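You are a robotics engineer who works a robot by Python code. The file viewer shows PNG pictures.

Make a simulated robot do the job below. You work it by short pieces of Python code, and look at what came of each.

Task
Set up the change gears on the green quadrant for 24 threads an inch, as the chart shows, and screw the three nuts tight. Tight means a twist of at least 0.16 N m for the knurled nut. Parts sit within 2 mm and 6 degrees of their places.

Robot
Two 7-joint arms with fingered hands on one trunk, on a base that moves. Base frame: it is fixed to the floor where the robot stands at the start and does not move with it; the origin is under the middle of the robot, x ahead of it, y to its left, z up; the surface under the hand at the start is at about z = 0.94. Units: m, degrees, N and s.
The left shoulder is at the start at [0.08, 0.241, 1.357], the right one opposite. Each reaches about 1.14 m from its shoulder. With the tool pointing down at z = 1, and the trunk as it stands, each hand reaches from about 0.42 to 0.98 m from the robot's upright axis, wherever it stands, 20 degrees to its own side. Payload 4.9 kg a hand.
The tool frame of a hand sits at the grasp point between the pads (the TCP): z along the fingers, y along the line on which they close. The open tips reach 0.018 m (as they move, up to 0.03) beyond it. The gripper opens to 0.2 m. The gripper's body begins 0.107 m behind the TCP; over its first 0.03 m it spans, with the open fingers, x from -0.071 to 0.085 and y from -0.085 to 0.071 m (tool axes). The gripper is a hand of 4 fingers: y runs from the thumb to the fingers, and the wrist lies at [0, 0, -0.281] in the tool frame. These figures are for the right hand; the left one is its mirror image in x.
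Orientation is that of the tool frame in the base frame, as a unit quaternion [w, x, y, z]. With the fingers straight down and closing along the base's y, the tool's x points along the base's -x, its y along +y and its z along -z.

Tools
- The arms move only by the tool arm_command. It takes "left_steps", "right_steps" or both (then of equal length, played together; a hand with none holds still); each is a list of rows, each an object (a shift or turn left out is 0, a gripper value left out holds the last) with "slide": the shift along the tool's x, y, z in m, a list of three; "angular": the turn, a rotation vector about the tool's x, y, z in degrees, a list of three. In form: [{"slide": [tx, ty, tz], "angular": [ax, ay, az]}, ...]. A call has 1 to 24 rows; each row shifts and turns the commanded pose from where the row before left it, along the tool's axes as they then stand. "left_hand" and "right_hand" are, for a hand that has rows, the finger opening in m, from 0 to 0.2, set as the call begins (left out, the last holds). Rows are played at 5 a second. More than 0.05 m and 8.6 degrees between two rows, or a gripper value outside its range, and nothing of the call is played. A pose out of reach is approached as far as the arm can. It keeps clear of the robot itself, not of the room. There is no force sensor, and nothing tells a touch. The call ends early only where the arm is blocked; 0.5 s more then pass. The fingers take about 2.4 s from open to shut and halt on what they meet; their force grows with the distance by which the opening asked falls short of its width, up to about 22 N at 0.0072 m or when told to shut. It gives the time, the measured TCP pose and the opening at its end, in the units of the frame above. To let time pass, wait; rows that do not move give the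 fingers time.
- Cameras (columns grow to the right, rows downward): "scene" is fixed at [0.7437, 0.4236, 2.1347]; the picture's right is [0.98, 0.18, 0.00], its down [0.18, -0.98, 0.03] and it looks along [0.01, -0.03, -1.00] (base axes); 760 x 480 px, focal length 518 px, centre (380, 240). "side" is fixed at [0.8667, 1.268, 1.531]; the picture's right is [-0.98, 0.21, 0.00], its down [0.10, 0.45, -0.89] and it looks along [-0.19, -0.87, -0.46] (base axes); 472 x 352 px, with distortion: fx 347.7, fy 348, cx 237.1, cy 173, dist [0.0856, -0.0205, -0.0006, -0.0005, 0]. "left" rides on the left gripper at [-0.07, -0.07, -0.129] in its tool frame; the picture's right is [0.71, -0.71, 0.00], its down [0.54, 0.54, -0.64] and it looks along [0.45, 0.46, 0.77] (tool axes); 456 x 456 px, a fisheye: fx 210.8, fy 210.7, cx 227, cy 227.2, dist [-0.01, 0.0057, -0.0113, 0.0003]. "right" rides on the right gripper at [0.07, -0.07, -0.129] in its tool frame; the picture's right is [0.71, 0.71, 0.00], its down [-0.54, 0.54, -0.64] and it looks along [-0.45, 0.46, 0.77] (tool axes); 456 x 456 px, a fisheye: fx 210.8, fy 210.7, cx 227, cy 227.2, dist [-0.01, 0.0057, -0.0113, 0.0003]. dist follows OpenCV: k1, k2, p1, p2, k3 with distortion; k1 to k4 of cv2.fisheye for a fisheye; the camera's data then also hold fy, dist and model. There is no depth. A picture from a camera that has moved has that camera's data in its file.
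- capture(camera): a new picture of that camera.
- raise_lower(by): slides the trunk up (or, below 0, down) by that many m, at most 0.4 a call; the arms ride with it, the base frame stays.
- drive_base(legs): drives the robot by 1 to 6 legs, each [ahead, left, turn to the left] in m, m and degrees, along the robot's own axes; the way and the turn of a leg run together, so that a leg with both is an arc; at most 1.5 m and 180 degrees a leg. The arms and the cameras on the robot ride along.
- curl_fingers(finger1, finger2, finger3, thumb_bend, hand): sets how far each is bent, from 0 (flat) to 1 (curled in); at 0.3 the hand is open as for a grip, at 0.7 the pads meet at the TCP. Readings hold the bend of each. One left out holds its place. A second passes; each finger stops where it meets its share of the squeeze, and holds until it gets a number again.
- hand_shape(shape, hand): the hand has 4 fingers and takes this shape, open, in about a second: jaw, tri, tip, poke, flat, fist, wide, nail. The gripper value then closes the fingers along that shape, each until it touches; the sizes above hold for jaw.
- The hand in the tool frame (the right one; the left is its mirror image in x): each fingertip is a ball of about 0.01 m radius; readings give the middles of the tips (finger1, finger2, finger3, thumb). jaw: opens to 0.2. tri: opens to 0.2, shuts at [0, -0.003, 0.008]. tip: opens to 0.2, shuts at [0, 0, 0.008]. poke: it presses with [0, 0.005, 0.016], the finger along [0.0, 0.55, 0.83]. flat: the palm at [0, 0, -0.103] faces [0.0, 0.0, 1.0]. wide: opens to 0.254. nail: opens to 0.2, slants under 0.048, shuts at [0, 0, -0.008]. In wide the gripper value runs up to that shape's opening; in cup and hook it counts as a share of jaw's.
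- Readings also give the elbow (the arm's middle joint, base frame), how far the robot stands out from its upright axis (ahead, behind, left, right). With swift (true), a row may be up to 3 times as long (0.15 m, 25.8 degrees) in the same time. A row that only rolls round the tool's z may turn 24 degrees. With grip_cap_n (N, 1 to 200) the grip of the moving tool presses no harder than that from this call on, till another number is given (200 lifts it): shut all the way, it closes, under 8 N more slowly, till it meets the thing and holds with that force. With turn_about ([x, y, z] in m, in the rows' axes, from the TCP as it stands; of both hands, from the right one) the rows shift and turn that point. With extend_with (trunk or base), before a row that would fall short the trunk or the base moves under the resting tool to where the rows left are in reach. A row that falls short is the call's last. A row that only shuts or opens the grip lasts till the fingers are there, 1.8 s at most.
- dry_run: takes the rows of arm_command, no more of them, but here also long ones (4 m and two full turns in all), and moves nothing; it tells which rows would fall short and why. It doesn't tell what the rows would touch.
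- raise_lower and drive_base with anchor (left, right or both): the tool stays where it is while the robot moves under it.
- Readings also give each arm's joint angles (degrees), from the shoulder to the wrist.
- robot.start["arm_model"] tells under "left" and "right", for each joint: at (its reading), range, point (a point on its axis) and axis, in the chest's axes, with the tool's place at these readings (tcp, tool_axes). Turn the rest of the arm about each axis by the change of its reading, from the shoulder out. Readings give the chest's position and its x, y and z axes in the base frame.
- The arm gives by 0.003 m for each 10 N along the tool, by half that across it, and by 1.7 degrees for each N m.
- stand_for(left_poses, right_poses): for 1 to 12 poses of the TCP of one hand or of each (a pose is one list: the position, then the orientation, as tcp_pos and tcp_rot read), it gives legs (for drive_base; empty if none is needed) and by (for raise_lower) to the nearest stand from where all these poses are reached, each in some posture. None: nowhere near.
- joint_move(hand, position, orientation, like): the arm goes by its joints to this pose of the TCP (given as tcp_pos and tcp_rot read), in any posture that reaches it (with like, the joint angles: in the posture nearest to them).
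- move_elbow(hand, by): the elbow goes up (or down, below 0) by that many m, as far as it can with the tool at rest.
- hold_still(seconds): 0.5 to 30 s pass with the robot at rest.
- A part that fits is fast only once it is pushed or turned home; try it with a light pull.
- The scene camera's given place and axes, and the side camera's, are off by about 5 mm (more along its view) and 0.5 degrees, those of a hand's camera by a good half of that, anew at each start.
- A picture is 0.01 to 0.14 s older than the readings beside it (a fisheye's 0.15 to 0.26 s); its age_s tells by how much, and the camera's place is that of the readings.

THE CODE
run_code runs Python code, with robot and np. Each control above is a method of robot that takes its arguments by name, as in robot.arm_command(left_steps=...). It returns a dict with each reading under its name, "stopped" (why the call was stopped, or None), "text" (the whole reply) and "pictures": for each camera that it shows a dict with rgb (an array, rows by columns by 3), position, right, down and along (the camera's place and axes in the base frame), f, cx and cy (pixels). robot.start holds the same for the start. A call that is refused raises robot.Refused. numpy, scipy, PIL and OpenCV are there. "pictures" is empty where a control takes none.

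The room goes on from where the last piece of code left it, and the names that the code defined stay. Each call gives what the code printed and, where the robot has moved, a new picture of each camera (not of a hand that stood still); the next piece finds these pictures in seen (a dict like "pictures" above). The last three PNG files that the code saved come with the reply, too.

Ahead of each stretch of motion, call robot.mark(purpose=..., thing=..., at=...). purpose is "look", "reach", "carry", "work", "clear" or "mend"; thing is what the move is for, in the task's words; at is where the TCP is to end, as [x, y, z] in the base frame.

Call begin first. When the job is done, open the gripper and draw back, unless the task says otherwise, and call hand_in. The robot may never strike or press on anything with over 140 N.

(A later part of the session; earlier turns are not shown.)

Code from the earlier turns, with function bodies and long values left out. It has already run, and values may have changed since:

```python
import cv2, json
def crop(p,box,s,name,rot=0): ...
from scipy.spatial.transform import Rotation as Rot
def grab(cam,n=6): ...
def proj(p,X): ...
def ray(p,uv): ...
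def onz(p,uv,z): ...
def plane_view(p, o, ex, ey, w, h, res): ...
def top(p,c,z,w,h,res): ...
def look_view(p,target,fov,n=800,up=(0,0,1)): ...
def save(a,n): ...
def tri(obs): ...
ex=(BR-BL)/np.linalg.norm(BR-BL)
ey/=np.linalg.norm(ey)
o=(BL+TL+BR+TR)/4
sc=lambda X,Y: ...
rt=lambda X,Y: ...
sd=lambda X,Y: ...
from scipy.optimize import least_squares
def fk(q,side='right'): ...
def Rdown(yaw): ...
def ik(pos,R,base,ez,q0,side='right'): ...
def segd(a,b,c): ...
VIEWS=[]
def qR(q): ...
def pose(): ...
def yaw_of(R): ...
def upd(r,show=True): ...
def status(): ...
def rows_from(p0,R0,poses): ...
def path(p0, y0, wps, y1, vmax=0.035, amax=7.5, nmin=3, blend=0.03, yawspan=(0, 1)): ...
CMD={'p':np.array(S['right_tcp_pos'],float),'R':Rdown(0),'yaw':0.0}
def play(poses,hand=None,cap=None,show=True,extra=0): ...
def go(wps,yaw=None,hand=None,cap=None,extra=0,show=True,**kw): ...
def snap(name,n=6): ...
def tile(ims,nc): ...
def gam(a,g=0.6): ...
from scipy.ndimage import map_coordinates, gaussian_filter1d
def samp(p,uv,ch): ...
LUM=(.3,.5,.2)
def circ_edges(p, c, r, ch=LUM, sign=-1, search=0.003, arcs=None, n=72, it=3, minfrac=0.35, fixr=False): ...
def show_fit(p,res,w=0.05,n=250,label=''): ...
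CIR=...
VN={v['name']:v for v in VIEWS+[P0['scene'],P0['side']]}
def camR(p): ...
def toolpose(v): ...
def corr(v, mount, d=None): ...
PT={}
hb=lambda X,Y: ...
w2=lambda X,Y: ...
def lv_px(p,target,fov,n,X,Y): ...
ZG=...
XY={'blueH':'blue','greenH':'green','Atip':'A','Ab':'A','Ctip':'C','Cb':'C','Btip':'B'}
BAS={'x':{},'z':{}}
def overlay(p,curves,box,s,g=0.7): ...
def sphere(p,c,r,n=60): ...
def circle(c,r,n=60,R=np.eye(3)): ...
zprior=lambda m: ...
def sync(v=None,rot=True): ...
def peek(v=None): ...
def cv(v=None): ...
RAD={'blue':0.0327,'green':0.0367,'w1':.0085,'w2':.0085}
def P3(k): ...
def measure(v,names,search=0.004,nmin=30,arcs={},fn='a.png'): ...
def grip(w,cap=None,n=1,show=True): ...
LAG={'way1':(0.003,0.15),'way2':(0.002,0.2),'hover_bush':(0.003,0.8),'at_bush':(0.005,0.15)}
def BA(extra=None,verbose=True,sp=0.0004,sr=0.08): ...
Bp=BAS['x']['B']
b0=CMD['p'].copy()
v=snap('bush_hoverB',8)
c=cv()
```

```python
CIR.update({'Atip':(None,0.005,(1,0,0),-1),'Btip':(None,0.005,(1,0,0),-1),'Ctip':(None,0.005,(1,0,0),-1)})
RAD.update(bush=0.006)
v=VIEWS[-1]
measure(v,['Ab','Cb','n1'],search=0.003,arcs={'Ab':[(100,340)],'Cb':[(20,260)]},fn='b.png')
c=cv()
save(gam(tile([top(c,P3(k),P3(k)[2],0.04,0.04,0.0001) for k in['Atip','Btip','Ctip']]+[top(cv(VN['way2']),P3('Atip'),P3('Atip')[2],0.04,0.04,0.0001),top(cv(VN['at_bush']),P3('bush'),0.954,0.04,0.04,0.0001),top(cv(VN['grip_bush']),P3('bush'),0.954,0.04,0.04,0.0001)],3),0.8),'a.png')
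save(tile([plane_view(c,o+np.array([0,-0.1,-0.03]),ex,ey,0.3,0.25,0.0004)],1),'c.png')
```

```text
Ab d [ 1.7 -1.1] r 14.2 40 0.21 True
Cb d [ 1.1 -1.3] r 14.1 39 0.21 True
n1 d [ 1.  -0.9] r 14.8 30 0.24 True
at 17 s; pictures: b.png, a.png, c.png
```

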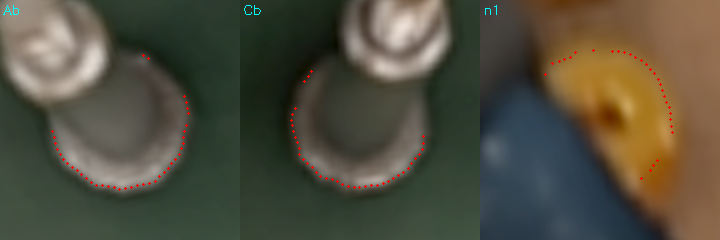

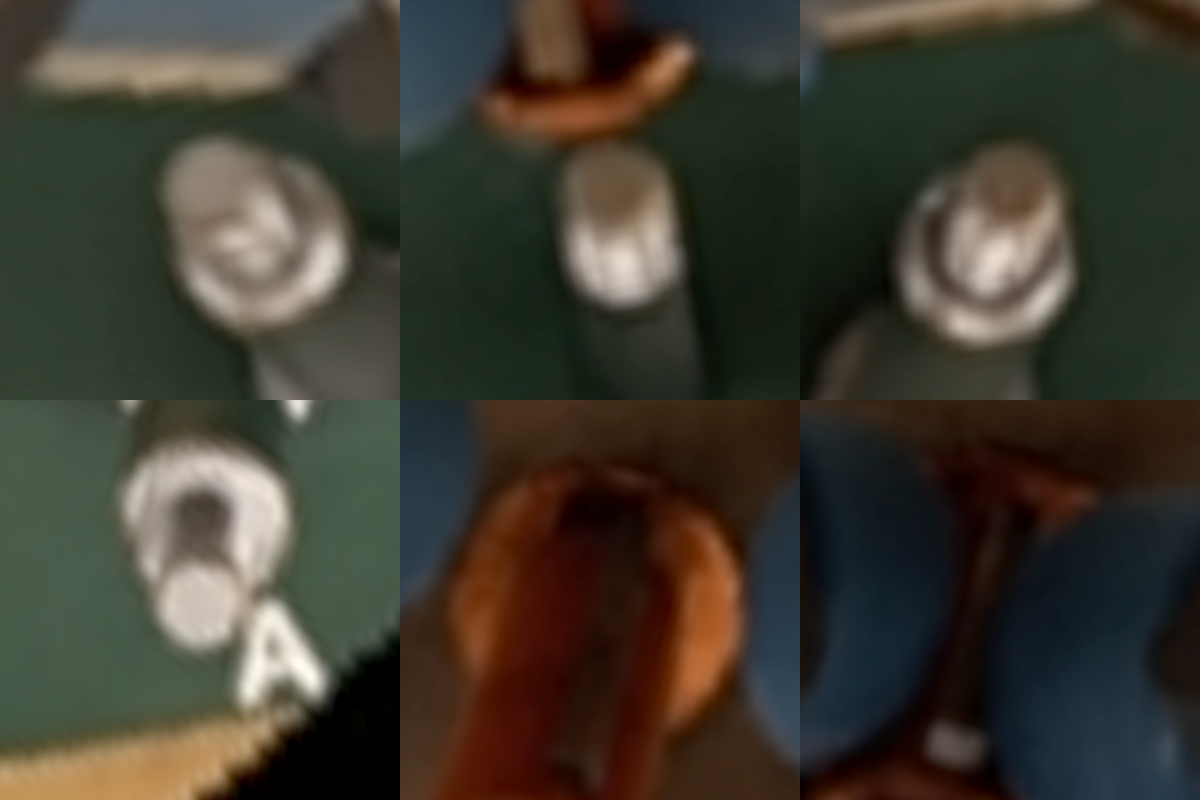

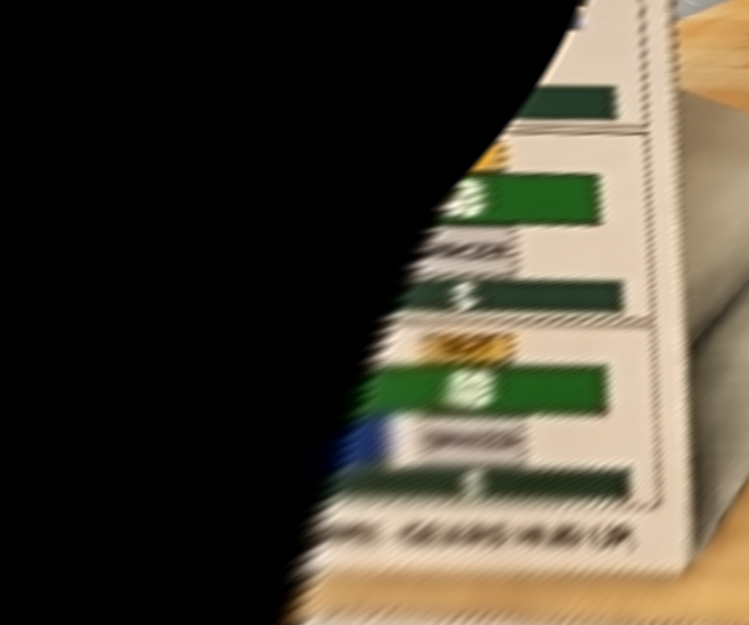

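```python
def addtop(vn,k,dX,dY,res=0.0001,s=0.25,X0=None):
    c=cv(VN[vn]); X=(P3(k) if X0 is None else np.array(X0))+np.array([-dY*res,-dX*res,0]); PT[vn,k]=(proj(c,X),s)
VN.update({v['name']:v for v in VIEWS})
addtop('bush_hoverB','Atip',13,-12);addtop('bush_hoverB','Btip',13,-14);addtop('bush_hoverB','Ctip',11,-14);addtop('way2','Atip',-2,5)
def letter(v,k,X0=None,s=0.25):
    c=cv(v); X=P3(k) if X0 is None else np.array(X0,float)
    for it in range(3):
        u=np.linspace(-0.009,0.009,61); e1=np.array([.983,.184,0]);e2=np.array([-.184,.983,0])
        Xs=X+u[:,None,None]*e1*0.9+u[None,:,None]*e2
        I=(np.clip(samp(c,proj(c,Xs),(1,0,0)),0,255)/255)**1.5; w=np.clip(I-np.percentile(I,35)-0.15*(I.max()-I.min()),0,None)
        X=(Xs*w[...,None]).sum((0,1))/w.sum()
    PT[v['name'],k]=(proj(c,X),s); return X
ZG.update(LA='plate',LB='plate',LC='plate')
for k,uv in [('LA',sc(72,494)),('LB',sc(73,627)),('LC',sc(75,758))]:
    X=onz(cv(VN['scene']),uv,0.963)
    print(k,[np.round(letter(VN[vn],k,X)*1e3,1) for vn in ['scene','start','bush_hoverB']])
BAS['z']['plate']=0.963
BA()
c=cv()
def to_tool(c,X): return (np.asarray(X)-c['tp'])@c['TR']
g=cv(VN['grip_bush'])
for cc in (g,c):
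    zt=to_tool(g,P3('bush'))[2]
    X=cc['tp']+cc['TR']@np.array([0,0,zt])
    res=circ_edges(cc,X,0.0062,(1,0,0),1,search=0.002); res2=circ_edges(cc,X,0.009,(1,0,-.5),-1,search=0.002)
    print('top in tool',np.round(to_tool(cc,res['c'])*1e3,2),res['r'],res['n'],np.round(to_tool(cc,res2['c'])*1e3,2),res2['r'],res2['n'])
print('bush orig in tool',np.round(to_tool(g,P3('bush'))*1e3,2))
a=cv(VN['at_bush']); rf=circ_edges(a,[*P3('bush')[:2],BAS['z']['brd']+0.003],0.0143,(1,0,-.5),-1,search=0.002,arcs=[(50,130),(230,290)]); print('flange',np.round((rf['c']-P3('bush'))*1e3,2),rf['r'])
fl=g['tp'][2]-BAS['z']['brd']
save(tile([overlay(cc,[(circle(cc['tp']+cc['TR']@np.array([0,0,z]),r,90,cc['TR']),(0,255,0)) for z,r in [(fl-0.003,.014),(fl,.014),(zt,0.009)]],(200,165,250,240),12) for cc in (g,c)],2),'a.png')
```

```text
LA [array([607.1, 226.3, 963. ]), array([606.6, 228.4, 963. ]), array([608.1, 225.7, 963. ])]
LB [array([618. , 167.5, 963. ]), array([618.1, 168.6, 963. ]), array([619.6, 166.6, 963. ])]
LC [array([629.6, 108.2, 963. ]), array([629.2, 109.5, 963. ]), array([630.5, 107.2, 963. ])]
mount mm [ 2.66 -0.11 -0.26] deg [-0.29 -0.06 -0.13] sd [0.85 0.85 0.49] [0.11 0.1  0.17] rms 0.47
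{'A': [647.4, 233.3], 'B': [658.9, 174.1], 'C': [669.5, 115.0], 'LA': [607.1, 226.2], 'LB': [618.3, 167.3], 'LC': [629.1, 108.3], 'blue': [850.4, 133.9], 'bush': [924.2, 228.9], 'c1': [731.1, 448.1], 'c2': [928.2, 478.2], 'c3': [1008.9, -53.5], 'c4': [812.1, -82.5], 'green': [884.3, 414.0], 'n1': [814.1, 222.2], 'n2': [862.2, 231.0], 'n3': [933.2, 169.2], 'redH': [848.0, -9.3], 'sp1': [812.6, 275.9], 'sp2': [935.4, 119.8], 'w1': [899.4, 320.8], 'w2': [947.2, 6.4], 'yellowH': [794.8, 387.3]}
{'brd': (950.6, 1.3), 'bush': (995.7, 1.0), 'col': (966.6, 1.2), 'disc': (964.5, 1.1), 'hub': (973.4, 0.9), 'nut': (966.7, 1.0), 'plate': (964.4, 1.2), 'sp': (973.2, 1.0), 'tip': (1020.0, 1.0)}
  start [ 0.23 -0.06 -0.07] [-0.   -0.02 -0.06]
  way1 [-0.51 -0.2  -0.1 ] [-0.    0.01 -0.02]
  way2 [-0.04 -1.42  1.3 ] [ 0.   -0.03  0.13]
  hover_bush [-0.05 -1.17 -0.65] [-0.02  0.09 -0.07]
  at_bush [-0.62 -1.12  3.9 ] [-0.04  0.02  0.06]
  grip_bush [-0.05 -0.01 -0.03] [0.01 0.01 0.04]
  bush_hoverB [-0.17  0.17  0.02] [ 0.01  0.01 -0.  ]
top in tool [ 2.32 -1.93 -5.24] 0.006701770014408298 36 [ 2.12 -1.65 -5.24] 0.008887014963880233 42
top in tool [ 2.12 -1.23 -5.23] 0.006444685532524111 51 [ 2.01 -1.57 -5.24] 0.009002828100030473 49
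bush orig in tool [ 1.4   1.39 -5.24]
flange [ -0.69   0.31 -42.09] 0.014266833753185559
at 17 s; pictures: a.png
```

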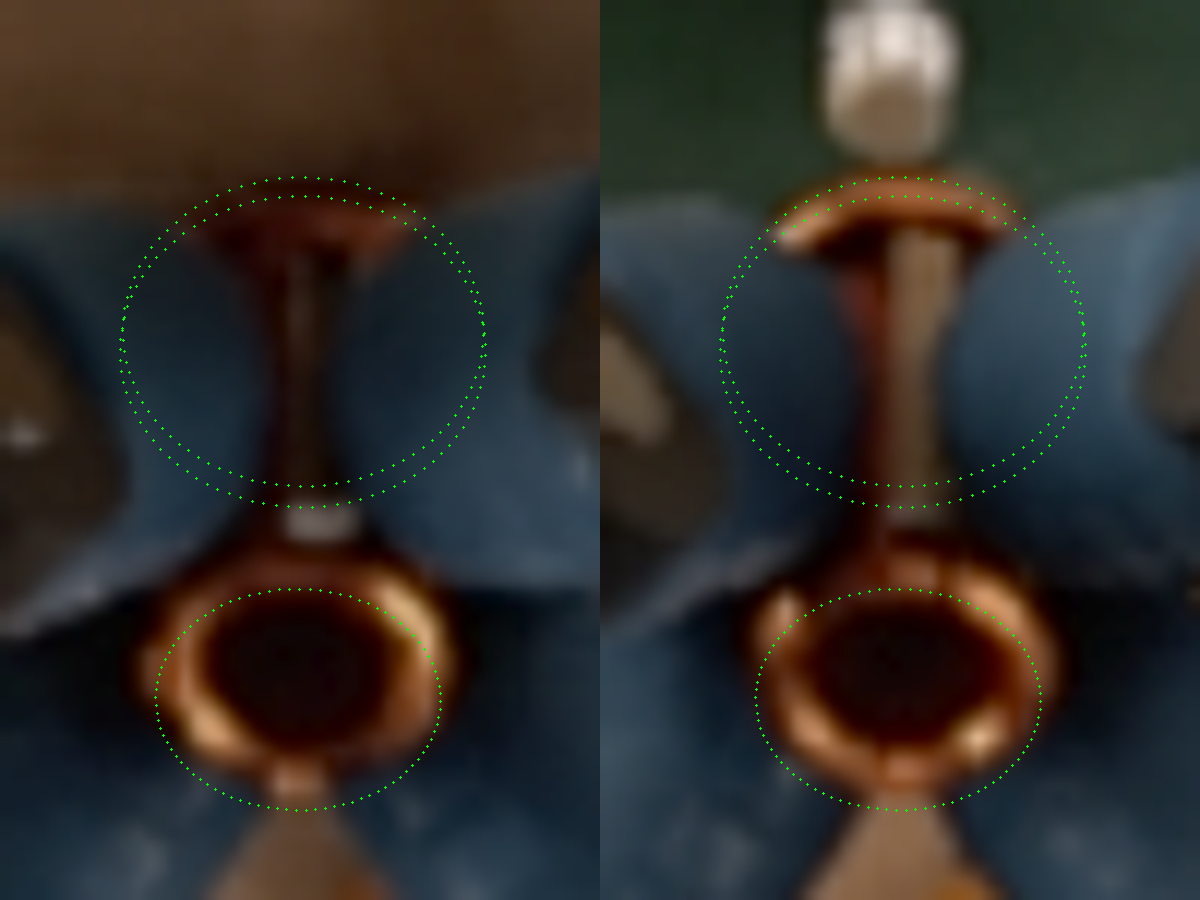

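```python
b=P3('bush'); zb=BAS['z']['brd']
def ov_at(c,X,curves,half=26,s=10,g=0.6):
    u=np.round(proj(c,X)).astype(int); return overlay(c,curves,(u[0]-half,u[1]-half,u[0]+half,u[1]+half),s,g)
ims=[]
for vn,half,s in [('at_bush',30,8),('hover_bush',30,8),('way2',20,12),('scene',10,24),('side',15,16),('way1',15,16)]:
    cc=cv(VN[vn]); ims.append(ov_at(cc,[b[0],b[1],0.972],[(circle([b[0],b[1],z],r,40),col) for z,r,col in[(zb,.014,(0,255,0)),(b[2],.009,(0,255,255))]],half,s))
save(tile(ims,3),'a.png')
```

```text
at 17 s; pictures: a.png
```

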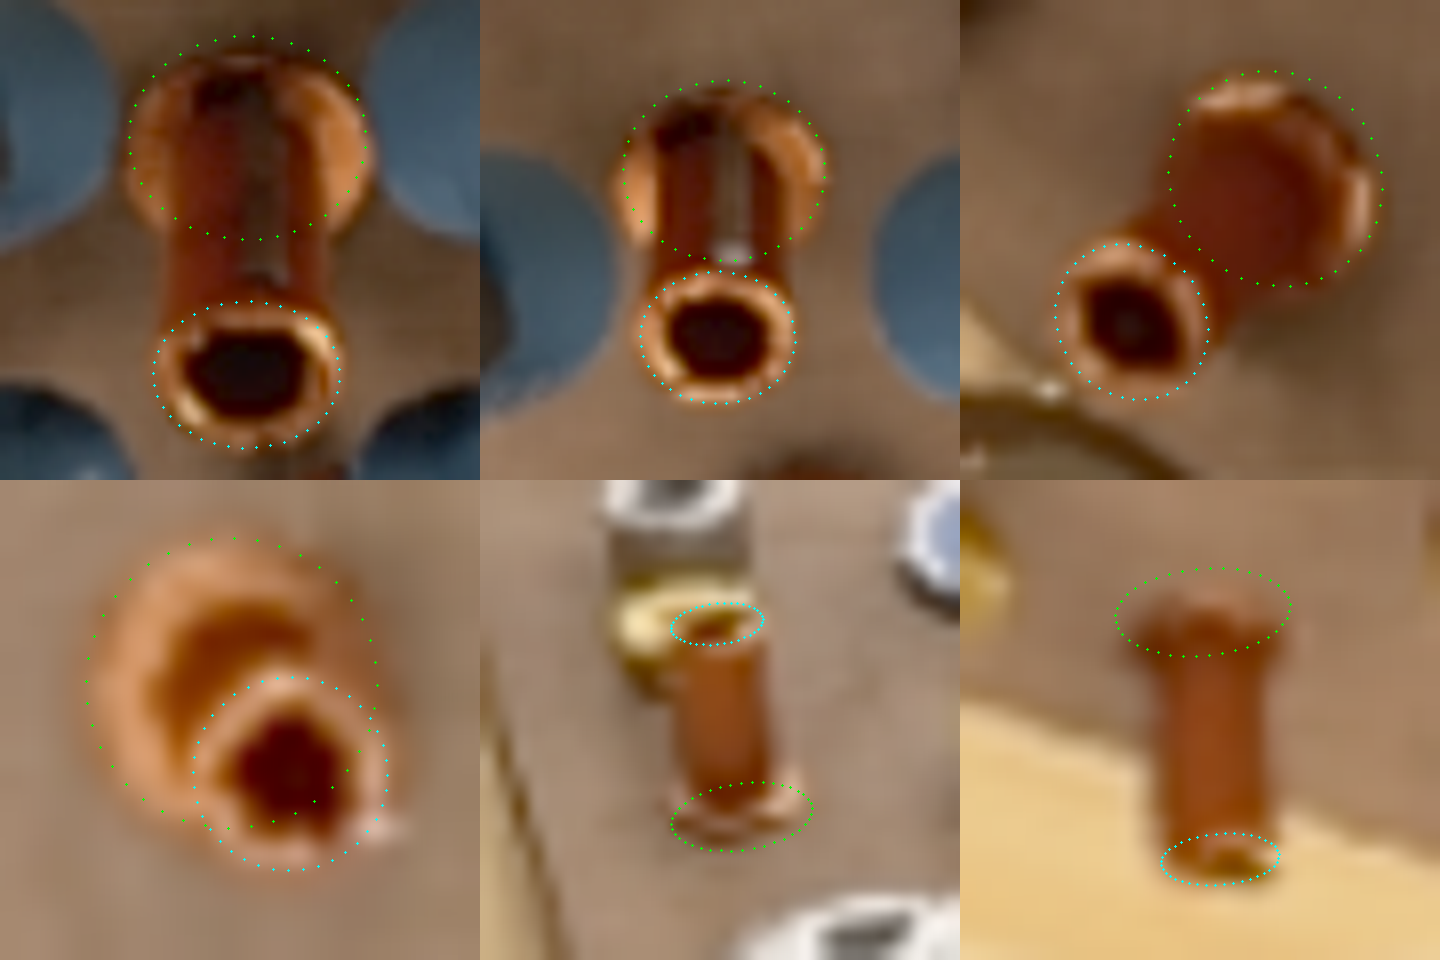

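```python
def camaz(c,X): d=c['position']-X; return np.degrees(np.arctan2(d[1],d[0]))
for z in (0.953,0.955,0.957):
  for vn in ['at_bush','hover_bush','way2']:
    cc=cv(VN[vn]); az=camaz(cc,b)
    r_=circ_edges(cc,[b[0],b[1],z],0.0143,(1,-.5,-.5),-1,search=0.003,arcs=[(az-110,az+110)],n=120)
    d=(r_['c']-b)[:2]; u=np.array([np.cos(np.radians(az)),np.sin(np.radians(az))])
    print(z,vn,'toward cam %.2f side %.2f r %.2f n %d'%(d@u*1e3,(u[0]*d[1]-u[1]*d[0])*1e3,r_['r']*1e3,r_['n']))
for z in (0.953,0.955):
  for cc in (g,c):
    X=cc['tp']+cc['TR']@np.array([0.001,-0.001,g['tp'][2]-z]); az=camaz(cc,X)
    r_=circ_edges(cc,X,0.0143,(1,-.7,-.3),-1,search=0.002,arcs=[(az-38,az+38)],n=240,fixr=True)
    print(z,np.round(to_tool(cc,r_['c'])*1e3,2),r_['n'],'world',np.round(r_['c']*1e3,2))
print(c['tp'],P3('Btip'),(BAS['x']['A']+BAS['x']['C'])/2, np.linalg.norm(BAS['x']['A']-BAS['x']['C']))
```

```text
0.953 at_bush toward cam -1.35 side 0.13 r 14.54 n 50
0.953 hover_bush toward cam -1.15 side 0.26 r 14.21 n 48
0.953 way2 toward cam -1.26 side -0.08 r 14.64 n 52
0.955 at_bush toward cam -0.17 side 0.13 r 14.38 n 50
0.955 hover_bush toward cam -0.16 side 0.26 r 14.08 n 48
0.955 way2 toward cam -0.18 side -0.08 r 14.53 n 52
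0.957 at_bush toward cam 1.03 side 0.12 r 14.21 n 50
0.957 hover_bush toward cam 0.82 side 0.25 r 13.94 n 48
0.957 way2 toward cam 0.91 side -0.08 r 14.42 n 52
0.953 [ 0.09  1.06 37.49] 29 world [923.78 230.24 953.  ]
0.953 [ 0.82 -0.58 37.48] 51 world [ 659.78  175.81 1056.73]
0.955 [ 0.78  0.28 35.48] 29 world [924.8  230.03 955.  ]
0.955 [ 1.54 -1.28 35.48] 51 world [ 658.79  175.62 1058.73]
[0.66085589 0.17568471 1.09420691] [0.65885321 0.17410394 1.01995908] [0.65844521 0.17410977] 0.12034824689988358
at 17 s; pictures: none, as the robot has not moved
```

```python
def sync2(v=None):
    c=cv(v); print('BA pose',np.round(c['tp']*1e3,1),'minus cmd',np.round((c['tp']-CMD['p'])*1e3,2),'rot',np.round(np.degrees(Rot.from_matrix(c['TR']@CMD['R'].T).as_rotvec()),2))
    CMD['p']=c['tp'].copy();CMD['R']=c['TR'].copy();CMD['yaw']+=((yaw_of(c['TR'])-CMD['yaw']+180)%360-180)
sync2()
off=np.array([1.7,-1.4,37.0])*1e-3
Bp=(BAS['x']['A']+BAS['x']['C']+BAS['x']['B'])/3
tgt=np.r_[Bp,1.023]-Rdown(-34)@off
go(tgt,yaw=-34,vmax=0.015,extra=2)
v=snap('bush_aboveB',8);peek()
for k in ['LA','LB','LC']: print(k,np.round((letter(v,k)-P3(k))*1e3,2))
measure(v,['Ab','Cb'],search=0.002,arcs={'Ab':[(100,340)],'Cb':[(20,260)]},fn=None)
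BA(verbose=False); c=cv()
print('bush end',np.round((c['tp']+c['TR']@off)*1e3,2),'B',np.round(P3('Btip')*1e3,2))
save(overlay(c,[(circle(P3(k),r),(255,0,0)) for k,r in [('Ab',.0138),('Cb',.0138),('Atip',.004),('Btip',.004),('Ctip',.004)]]+[(circle(c['tp']+c['TR']@(off-[0,0,.0018]),.0143),(0,255,0))],(130,110,330,260),6),'a.png')
```

```text
BA pose [ 660.9  175.7 1094.2] minus cmd [ 2.28  1.   -1.79] rot [0.23 0.12 0.16]
t 18.7 stop None tcp [0.6578 0.1728 1.0609] yaw -34.19 zaxis [-0.0006 -0.0019] w 0.0164 q [52.5, 84.7, -90.0, 131.7, 85.8, -93.5, 33.5]
   tips [[0.0168, 0.0001, 0.0072], [-0.0001, 0.0152, 0.008], [-0.0159, 0.0002, 0.0069], [-0.0001, -0.0174, 0.0073]] elbow [0.6083, -0.2397, 1.3209]
   meas-cmd mm [-2.97 -1.52  0.9 ] rot [-0.11  0.03 -0.19]
cam-derived [ 659.3  172.7 1059.2] minus cmd [-1.52 -1.59 -0.77] rot [ 0.07 -0.   -0.05]
LA [-1.65 -1.69  0.  ]
LB [-1.87 -1.5  -0.  ]
LC [-1.66 -0.7  -0.  ]
Ab d [-1.2 -1.6] r 14.2 35 0.23 True
Cb d [-1.6 -1. ] r 14.1 43 0.19 True
mount mm [ 2.37  0.55 -0.27] deg [-0.22 -0.03 -0.17] sd [0.87 0.85 0.49] [0.1  0.1  0.17] rms 0.51
  grip_bush [-0.07  0.04 -0.1 ] [0.01 0.01 0.05]
  bush_hoverB [-0.76 -0.2  -0.19] [-0.01  0.03 -0.  ]
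  bush_aboveB [0.66 0.66 0.38] [ 0.03 -0.02 -0.01]
bush end [ 657.74  173.25 1022.61] B [ 658.53  173.97 1019.83]
at 19 s; pictures: scene, right, side, a.png
```

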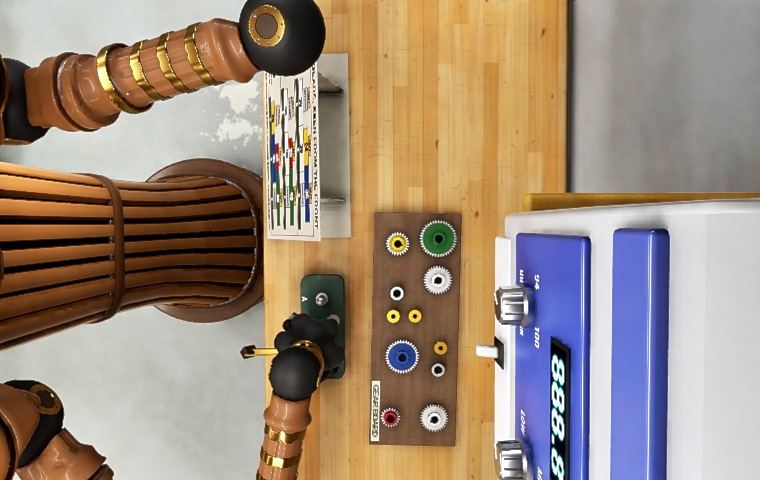

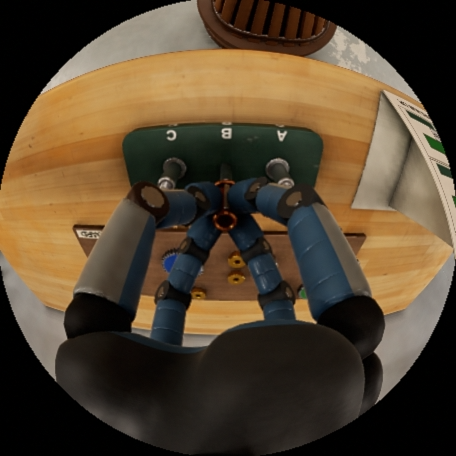

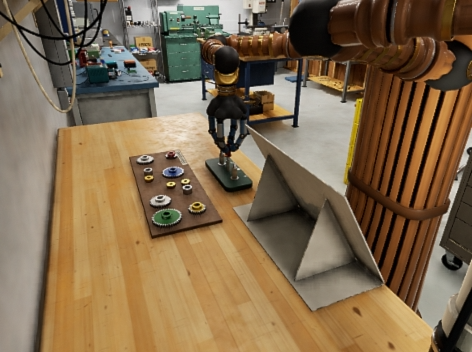

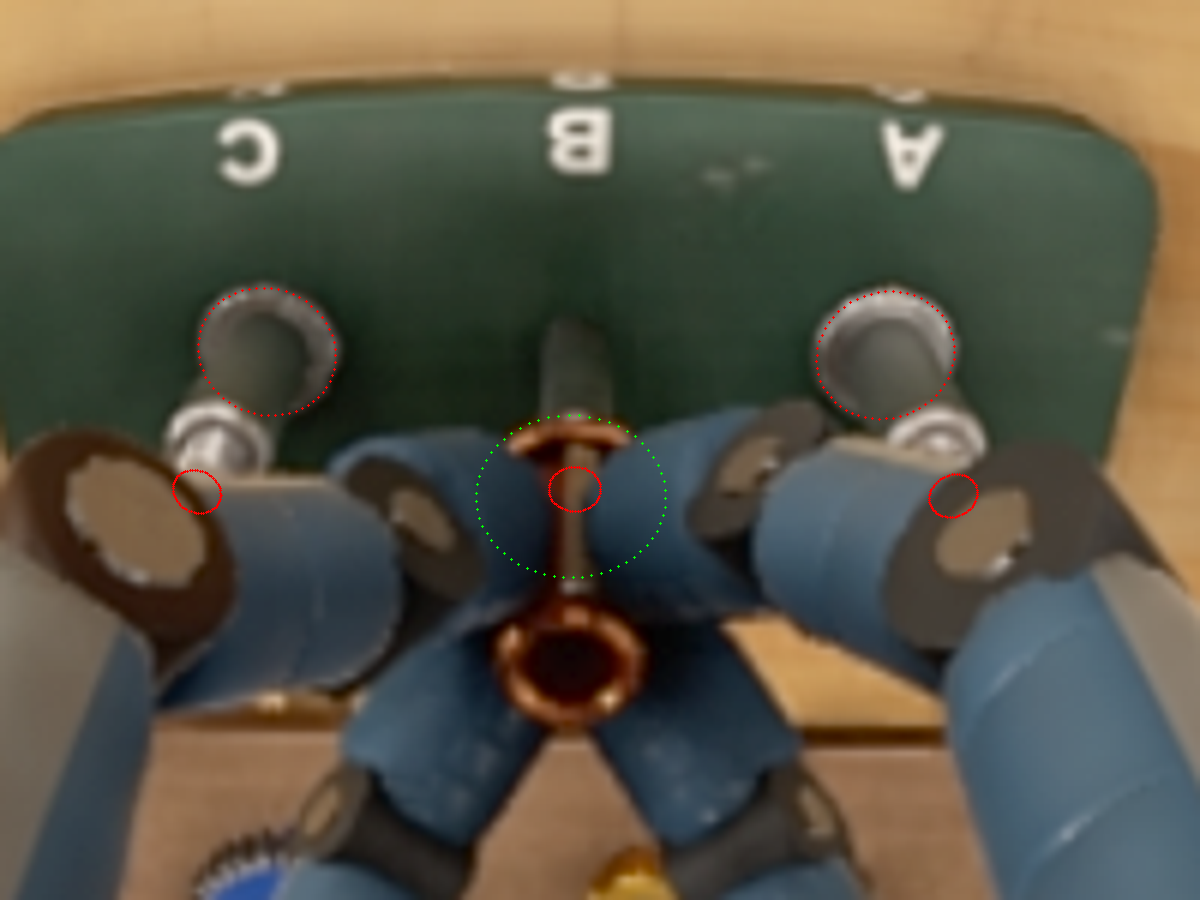

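```python
_BA=BA
def BA(verbose=False): _BA(None,verbose,sp=0.0009,sr=0.1)
BA(True)
c=cv(); h=cv(VN['bush_hoverB']); g=cv(VN['grip_bush'])
zf=g['tp'][2]-(BAS['z']['bush']-0.0404)
for cc in (h,c):
    X=cc['tp']+cc['TR']@np.array([0.001,-0.001,zf]); az=camaz(cc,X)
    r_=circ_edges(cc,X,0.0143,(1,-.7,-.3),-1,search=0.002,arcs=[(az-38,az+38)],n=240,fixr=True)
    r2=circ_edges(cc,cc['tp']+cc['TR']@np.array([0.001,-0.001,zf-.0404]),0.009,(1,0,-.5),-1,search=0.002)
    print(np.round(to_tool(cc,r_['c'])*1e3,2),r_['n'],'world',np.round(r_['c']*1e3,2),'top',np.round(to_tool(cc,r2['c'])*1e3,2),np.round(r2['c']*1e3,2))
print('B',np.round(P3('Btip')*1e3,2),(BAS['x']['A']+BAS['x']['C'])/2)
```

```text
mount mm [ 2.14  0.11 -0.27] deg [-0.27 -0.02 -0.24] sd [1.06 1.05 0.49] [0.12 0.11 0.19] rms 0.47
{'A': [647.1, 233.1], 'B': [658.6, 174.0], 'C': [669.3, 114.8], 'LA': [606.7, 226.0], 'LB': [617.9, 167.0], 'LC': [629.0, 108.2], 'blue': [850.1, 134.1], 'bush': [923.7, 229.2], 'c1': [730.4, 447.9], 'c2': [927.4, 478.3], 'c3': [1008.8, -53.1], 'c4': [812.3, -82.4], 'green': [883.6, 414.0], 'n1': [813.7, 222.2], 'n2': [861.8, 231.1], 'n3': [932.9, 169.5], 'redH': [848.0, -9.1], 'sp1': [812.1, 276.0], 'sp2': [935.1, 120.1], 'w1': [898.8, 321.0], 'w2': [947.1, 6.7], 'yellowH': [794.2, 387.2]}
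{'brd': (950.2, 1.5), 'bush': (995.4, 1.2), 'col': (966.4, 1.3), 'disc': (964.2, 1.3), 'hub': (973.0, 1.2), 'nut': (966.4, 1.2), 'plate': (963.9, 1.3), 'sp': (972.8, 1.2), 'tip': (1019.6, 1.1)}
  start [ 0.44 -0.4  -0.35] [-0.   -0.01 -0.06]
  way1 [-0.51 -0.49 -0.32] [-0.    0.01 -0.03]
  way2 [-0.69 -1.67  0.9 ] [ 0.02 -0.02  0.1 ]
  hover_bush [-0.14 -1.02 -0.98] [-0.01  0.09 -0.07]
  at_bush [-0.71 -0.97  3.55] [-0.03  0.03  0.06]
  grip_bush [-0.15  0.16 -0.35] [0.02 0.01 0.05]
  bush_hoverB [-0.81 -0.05 -0.23] [ 0.    0.01 -0.01]
  bush_aboveB [0.68 0.95 0.77] [ 0.01 -0.   -0.  ]
[ 1.38 -1.11 35.19] 51 world [ 658.38  175.45 1058.77] top [ 1.72 -1.28 -5.21] [ 658.08  175.33 1099.17]
[ 1.54 -1.09 35.19] 51 world [ 658.05  173.69 1024.8 ] top [ 1.63 -1.67 -5.21] [ 657.65  173.2  1065.2 ]
B [ 658.59  173.96 1019.64] [0.65820516 0.17395852]
at 19 s; pictures: none, as the robot has not moved
```

```python
sync2()
p=CMD['p'].copy()
go([[p[0]+0.0003,p[1]+0.0002,p[2]-0.004],[p[0]+0.0003,p[1]+0.0002,p[2]-0.058]],yaw=CMD['yaw'],vmax=0.007,blend=0.002,extra=2)
v=snap('bush_down',8);peek()
for k in ['LA','LB','LC']: print(k,np.round((letter(v,k)-P3(k))*1e3,2))
BA(); c=cv()
r2=circ_edges(c,c['tp']+c['TR']@np.array([0.001,-0.001,zf-.0404]),0.009,(1,0,-.5),-1,search=0.002); print(np.round(to_tool(c,r2['c'])*1e3,2),np.round(r2['c']*1e3,2))
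save(overlay(c,[(circle(P3(k),r),(255,0,0)) for k,r in [('Ab',.0138),('Cb',.0138),('Atip',.004),('Btip',.004),('Ctip',.004)]],(130,110,330,260),6),'a.png')
```

```text
BA pose [ 659.9  173.7 1060. ] minus cmd [-0.84 -0.64 -0.01] rot [ 0.08 -0.01 -0.05]
t 21.4 stop None tcp [0.6604 0.1738 1.0023] yaw -34.19 zaxis [-0.0006 -0.0019] w 0.016 q [52.7, 81.3, -96.6, 130.5, 78.9, -90.6, 32.7]
   tips [[0.0168, 0.0001, 0.0072], [-0.0001, 0.0152, 0.008], [-0.0159, 0.0002, 0.0069], [-0.0001, -0.0174, 0.0073]] elbow [0.6036, -0.2394, 1.2894]
   meas-cmd mm [ 0.17 -0.08  0.31] rot [-0.11  0.03 -0.14]
cam-derived [ 659.4  173.9 1001.7] minus cmd [-0.8   0.02 -0.3 ] rot [ 0.18 -0.08 -0.04]
LA [-1.4  -0.66  0.  ]
LB [-1.65 -0.51 -0.  ]
LC [-1.57 -0.39  0.  ]
mount mm [ 2.01  0.36 -0.27] deg [-0.25 -0.   -0.26] sd [1.02 1.02 0.49] [0.11 0.11 0.19] rms 0.47
  bush_hoverB [-1.21 -0.19 -0.31] [ 0.    0.02 -0.01]
  bush_aboveB [0.28 0.8  0.65] [ 0.01  0.   -0.01]
  bush_down [0.93 0.33 0.28] [ 0.   -0.    0.01]
[ 1.24 -0.92 -5.21] [ 658.82  174.14 1007.18]
at 21 s; pictures: scene, right, side, a.png
```

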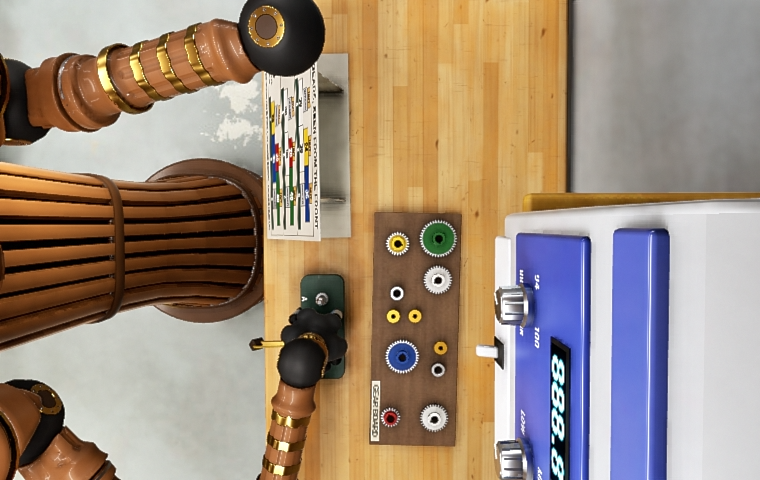

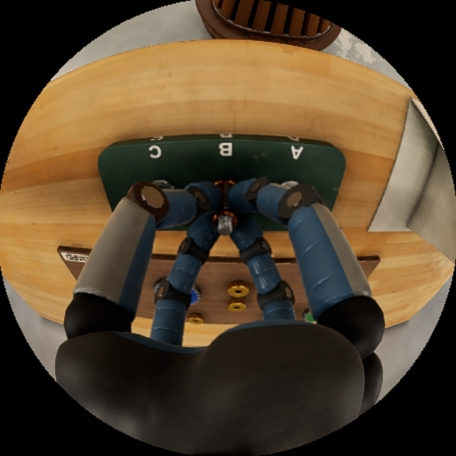

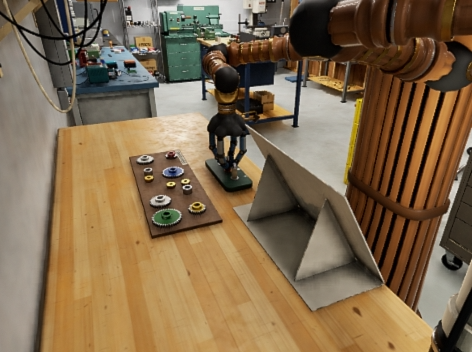

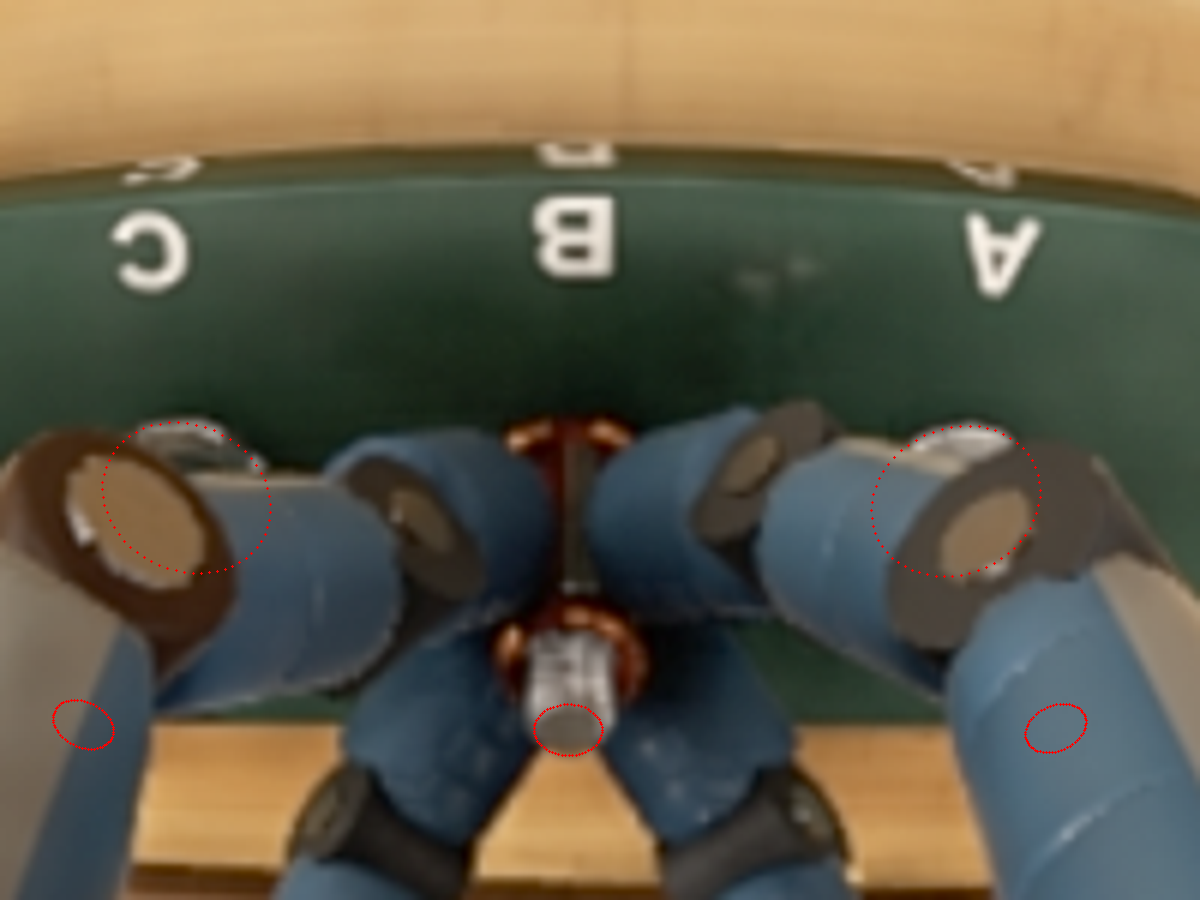

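```python
robot.mark(purpose='clear',thing='keyed bush',at=[0.660,0.174,1.05])
grip(0.05,None,3)
v=snap('bush_free',12)
for k in ['LA','LB','LC']: letter(v,k)
c=cv(); save(overlay(c,[],(185,160,265,250),12,0.55),'a.png')
def cyl_view(c,xy,r,z0,z1,a0,a1,n=600,m=500):
    A=np.radians(np.linspace(a0,a1,n)); Z=np.linspace(z1,z0,m)
    X=np.stack([xy[0]+r*np.cos(A)[None,:]+0*Z[:,None],xy[1]+r*np.sin(A)[None,:]+0*Z[:,None],Z[:,None]+0*A[None,:]],-1)
    uv=proj(c,X).astype(np.float32); return cv2.remap(c['rgb'],uv[...,0],uv[...,1],cv2.INTER_CUBIC)
```

```text
t 23.2 stop None tcp [0.6605 0.174  1.0025] yaw -34.19 zaxis [-0.0006 -0.0019] w 0.0486 q [52.7, 81.3, -96.5, 130.5, 78.9, -90.6, 32.7]
   tips [[0.0338, -0.0005, 0.008], [-0.0005, 0.0356, 0.0089], [-0.0336, 0.0004, 0.0078], [-0.0001, -0.0332, 0.0079]] elbow [0.6027, -0.2376, 1.2882]
at 23 s; pictures: scene, right, side, a.png
```

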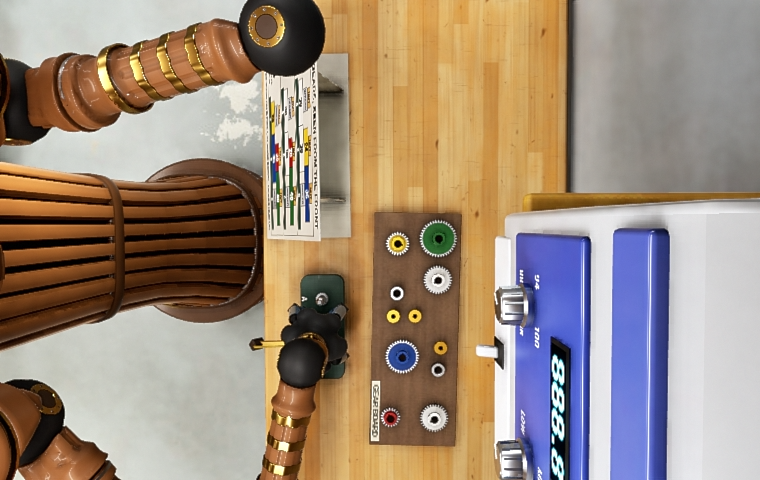

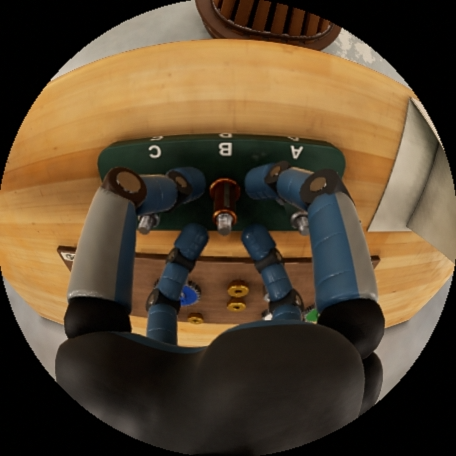

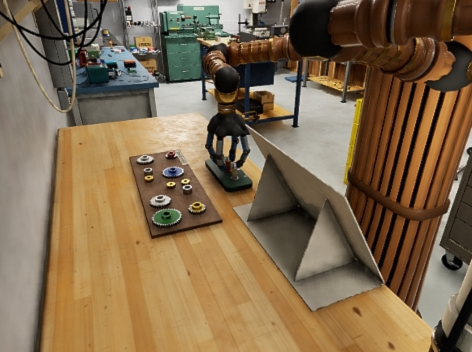

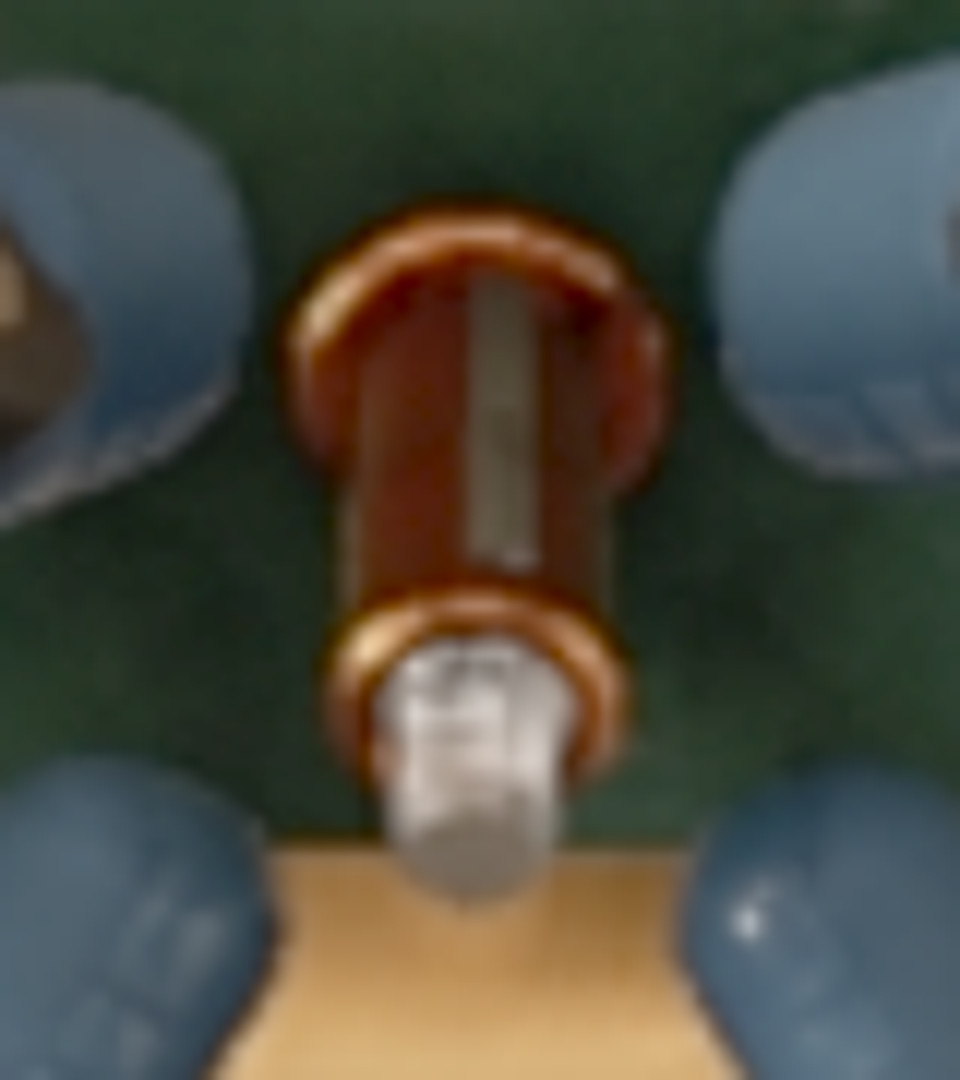

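```python
c=cv(); 
addtop('bush_free','Btip',0,0); PT['bush_free','Btip']=(np.array([185+470/12-.5,160+858/12-.5]),0.25)
measure(v,['n1','n2'],fn=None)
BA(); c=cv()
def key_angle(c,az0,zs=(0.975,0.998),xy=None,r=0.0108):
    xy=BAS['x']['B'] if xy is None else xy
    A=np.linspace(az0-35,az0+35,141); Z=np.linspace(*zs,30)
    X=np.stack([xy[0]+r*np.cos(np.radians(A))[None,:]+0*Z[:,None],xy[1]+r*np.sin(np.radians(A))[None,:]+0*Z[:,None],Z[:,None]+0*A[None,:]],-1)
    I=samp(c,proj(c,X),(0,1,0)).mean(0); gI=np.gradient(I); i0=gI[:70].argmax(); i1=70+gI[70:].argmin()
    return (A[i0]+A[i1])/2,(A[i1]-A[i0])
rf=circ_edges(c,[*BAS['x']['B'],BAS['z']['col']],0.0143,(1,-.7,-.3),-1,search=0.002,arcs=[(80,300)],n=120)
rt_=circ_edges(c,[*BAS['x']['B'],BAS['z']['col']+.040],0.009,(1,-.7,-.3),-1,search=0.002,arcs=[(80,300)],n=120)
print(rf['c'],rf['r'],rt_['c'],rt_['r'],P3('Btip'))
xyb=(rf['c'][:2]+rt_['c'][:2])/2
print('key',key_angle(c,182),key_angle(c,182,xy=xyb))
def tooth_phase(c,X,N,rr=None,arcs=None,ch=LUM):
    rr=rr or N*0.001+0.0003
    A=np.linspace(0,360,N*24,endpoint=False); m=np.ones(len(A),bool)
    if arcs is not None:
        m[:]=False
        for a,b_ in arcs: m|=((A-a)%360)<=(b_-a)
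    Xs=np.asarray(X)+np.stack([np.cos(np.radians(A)),np.sin(np.radians(A)),0*A],1)[:,None]*np.linspace(rr-.0008,rr+.0008,5)[None,:,None]
    I=samp(c,proj(c,Xs),ch).mean(1); I=I-gaussian_filter1d(I,24,mode='wrap')
    z=(I*np.exp(1j*N*np.radians(A)))[m].mean()
    return round((np.degrees(np.angle(z))/N)%(360/N),2),round(abs(z),1)
def polar(c,X,r0,r1,n=720,m=120):
    A=np.radians(np.arange(n)*360/n);R_=np.linspace(r1,r0,m)
    Xs=np.asarray(X)+np.stack([np.cos(A),np.sin(A),0*A],1)[None]*R_[:,None,None]
    uv=proj(c,Xs).astype(np.float32); return cv2.remap(c['rgb'],uv[...,0],uv[...,1],cv2.INTER_CUBIC)
def keyway(c,X,az0,ch=LUM,r=(0.0095,0.0112),span=40):
    A=np.linspace(az0-span,az0+span,161)
    Xs=np.asarray(X)+np.stack([np.cos(np.radians(A)),np.sin(np.radians(A)),0*A],1)[:,None]*np.linspace(*r,7)[None,:,None]
    I=samp(c,proj(c,Xs),ch).mean(1); I=I-np.polyval(np.polyfit(np.r_[A[:25],A[-25:]],np.r_[I[:25],I[-25:]],1),A); w=np.clip(-I-0.35*(-I).max(),0,None)
    return round((A*w).sum()/w.sum(),1),round(-I.min(),1)
zd,zh=BAS['z']['disc'],BAS['z']['hub']
for k,kk,N,az,ch,vs in [('blue','blue',36,97,(0,.3,.7),['scene','way2']),('redH','redH',20,135,(1,0,0),['scene','hover_bush','grip_bush']),('yellowH','yellowH',24,0,(.5,.5,0),['scene']),('green','green',40,-70,(0,1,0),['scene'])]:
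    for vn in vs:
        cc=cv(VN[vn]); r_=circ_edges(cc,[*BAS['x'][k],zh],0.009,ch,1,search=0.002)
        print(k,vn,'teeth',tooth_phase(cc,[*BAS['x'][k],zd],N),'keyway',keyway(cc,r_['c'],az,ch),np.round(r_['c'][:2]-BAS['x'][k],4),round(r_['r'],4))
```

```text
Traceback (most recent call last):
  File "code26", line 3, in <module>
    addtop('bush_free','Btip',0,0); PT['bush_free','Btip']=(np.array([185+470/12-.5,160+858/12-.5]),0.25)
    ~~~~~~^^^^^^^^^^^^^^^^^^^^^^^^
  File "code19", line 3, in addtop
    c=cv(VN[vn]); X=(P3(k) if X0 is None else np.array(X0))+np.array([-dY*res,-dX*res,0]); PT[vn,k]=(proj(c,X),s)
         ~~^^^^
KeyError: 'bush_free'
at 23 s; pictures: none, as the robot has not moved
```

```python
PT['bush_free','Btip']=(np.array([185+470/12-.5,160+858/12-.5]),0.25)
measure(v,['n1','n2'],fn=None)
BA(); c=cv()
def key_angle(c,az0,zs=(0.975,0.998),xy=None,r=0.0108):
    xy=BAS['x']['B'] if xy is None else xy
    A=np.linspace(az0-35,az0+35,141); Z=np.linspace(*zs,30)
    X=np.stack([xy[0]+r*np.cos(np.radians(A))[None,:]+0*Z[:,None],xy[1]+r*np.sin(np.radians(A))[None,:]+0*Z[:,None],Z[:,None]+0*A[None,:]],-1)
    I=samp(c,proj(c,X),(0,1,0)).mean(0); gI=np.gradient(I); i0=gI[:70].argmax(); i1=70+gI[70:].argmin()
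    return (A[i0]+A[i1])/2,(A[i1]-A[i0])
rf=circ_edges(c,[*BAS['x']['B'],BAS['z']['col']],0.0143,(1,-.7,-.3),-1,search=0.002,arcs=[(80,300)],n=120)
rt_=circ_edges(c,[*BAS['x']['B'],BAS['z']['col']+.040],0.009,(1,-.7,-.3),-1,search=0.002,arcs=[(80,300)],n=120)
print(rf['c'],rf['r'],rt_['c'],rt_['r'],P3('Btip'))
xyb=(rf['c'][:2]+rt_['c'][:2])/2
print('key',key_angle(c,182),key_angle(c,182,xy=xyb))
def tooth_phase(c,X,N,rr=None,arcs=None,ch=LUM):
    rr=rr or N*0.001+0.0003
    A=np.linspace(0,360,N*24,endpoint=False); m=np.ones(len(A),bool)
    if arcs is not None:
        m[:]=False
        for a,b_ in arcs: m|=((A-a)%360)<=(b_-a)
    Xs=np.asarray(X)+np.stack([np.cos(np.radians(A)),np.sin(np.radians(A)),0*A],1)[:,None]*np.linspace(rr-.0008,rr+.0008,5)[None,:,None]
    I=samp(c,proj(c,Xs),ch).mean(1); I=I-gaussian_filter1d(I,24,mode='wrap')
    z=(I*np.exp(1j*N*np.radians(A)))[m].mean()
    return round(float((np.degrees(np.angle(z))/N)%(360/N)),2),round(float(abs(z)),1)
def keyway(c,X,az0,ch=LUM,r=(0.0095,0.0112),span=40):
    A=np.linspace(az0-span,az0+span,161)
    Xs=np.asarray(X)+np.stack([np.cos(np.radians(A)),np.sin(np.radians(A)),0*A],1)[:,None]*np.linspace(*r,7)[None,:,None]
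    I=samp(c,proj(c,Xs),ch).mean(1); I=I-np.polyval(np.polyfit(np.r_[A[:25],A[-25:]],np.r_[I[:25],I[-25:]],1),A); w=np.clip(-I-0.35*(-I).max(),0,None)
    return round(float((A*w).sum()/w.sum()),1),round(float(-I.min()),1)
zd,zh=BAS['z']['disc'],BAS['z']['hub']
for k,kk,N,az,ch,vs in [('blue','blue',36,97,(0,.3,.7),['scene','way2']),('redH','redH',20,135,(1,0,0),['scene','hover_bush','grip_bush']),('yellowH','yellowH',24,0,(.5,.5,0),['scene']),('green','green',40,-70,(0,1,0),['scene'])]:
    for vn in vs:
        cc=cv(VN[vn]); r_=circ_edges(cc,[*BAS['x'][k],zh],0.009,ch,1,search=0.002)
        print(k,vn,'teeth',tooth_phase(cc,[*BAS['x'][k],zd],N),'keyway',keyway(cc,r_['c'],az,ch),np.round(r_['c'][:2]-BAS['x'][k],4),round(r_['r'],4))
```

```text
n1 d [-1.2  0.2] r 15.3 57 0.27 True
n2 d [-0.6 -0. ] r 15.5 32 0.3 True
mount mm [ 1.94  0.49 -0.27] deg [-0.23 -0.01 -0.26] sd [0.99 0.99 0.49] [0.11 0.1  0.19] rms 0.47
  bush_aboveB [0.06 0.73 0.59] [ 0.01  0.   -0.  ]
  bush_down [0.7  0.23 0.2 ] [-0.   -0.    0.01]
  bush_free [0.68 0.22 0.16] [-0.02  0.01 -0.06]
[0.65727354 0.17360716 0.96614249] 0.014163028649546511 [0.65732805 0.17376317 1.00614249] 0.009244474647645025 [0.65823977 0.17373197 1.01937274]
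key (np.float64(181.25), np.float64(23.5)) (np.float64(182.0), np.float64(23.0))
blue scene teeth (5.56, 31.0) keyway (94.3, 48.6) [-0.     -0.0004] 0.0089
blue way2 teeth (5.6, 26.8) keyway (96.8, 55.0) [ 0.0003 -0.0003] 0.0091
redH scene teeth (15.77, 25.0) keyway (121.7, 58.8) [0.     0.0002] 0.0087
redH hover_bush teeth (16.47, 6.1) keyway (125.4, 49.6) [ 0.     -0.0002] 0.0086
redH grip_bush teeth (1.55, 3.6) keyway (124.6, 54.4) [-0.0001  0.0001] 0.0087
yellowH scene teeth (9.75, 28.7) keyway (-3.9, 141.7) [ 0.0004 -0.0006] 0.0085
green scene teeth (0.69, 28.3) keyway (-70.4, 49.2) [0.0001 0.    ] 0.0088
at 23 s; pictures: none, as the robot has not moved
```

```python
KEY=181.8
sync2(VN['bush_free']); p=CMD['p'].copy(); b=BAS['x']['blue']
robot.mark(purpose='reach',thing='blue 36 gear',at=[float(b[0]),float(b[1]),0.982])
go([[p[0],p[1],1.065],[b[0],b[1],1.05],[b[0],b[1],0.988]],yaw=-120.2,hand=0.044,amax=8.3,yawspan=(0.12,0.9),blend=0.04,extra=2)
v=snap('at_blue',10);peek()
CIR['blueH']=(None,0.009,(0,.3,.7),1); CIR['greenH']=(None,0.009,(0,1,0),1)
c=cv(); save(overlay(c,[(circle(P3(k),r),(255,0,0)) for k,r in [('blue',.0327),('blueH',.009),('blueH',.015),('n1',.015),('n2',.015),('n3',.015),('sp1',.015),('sp2',.015),('redH',.009),('w2',.009)]],(60,60,400,330),4),'a.png')
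```

```text
BA pose [ 660.2  174.4 1002. ] minus cmd [ 0.    0.48 -0.03] rot [ 0.17 -0.08 -0.09]
t 26.9 stop None tcp [0.8487 0.1321 0.9889] yaw -120.00 zaxis [ 0.0013 -0.0062] w 0.0426 q [49.1, 79.5, -91.9, 101.3, 78.9, -90.5, 92.7]
   tips [[0.0324, 0.0001, 0.0084], [0.0004, 0.0307, 0.0077], [-0.0321, 0.0001, 0.0079], [0.0002, -0.0308, 0.0079]] elbow [0.6206, -0.2164, 1.2791]
   meas-cmd mm [-1.1 -2.   0.9] rot [-0.36 -0.07  0.2 ]
cam-derived [848.6 131.3 988.2] minus cmd [-1.2  -2.79  0.23] rot [-0.64 -0.14  0.21]
at 27 s; pictures: scene, right, side, a.png
```

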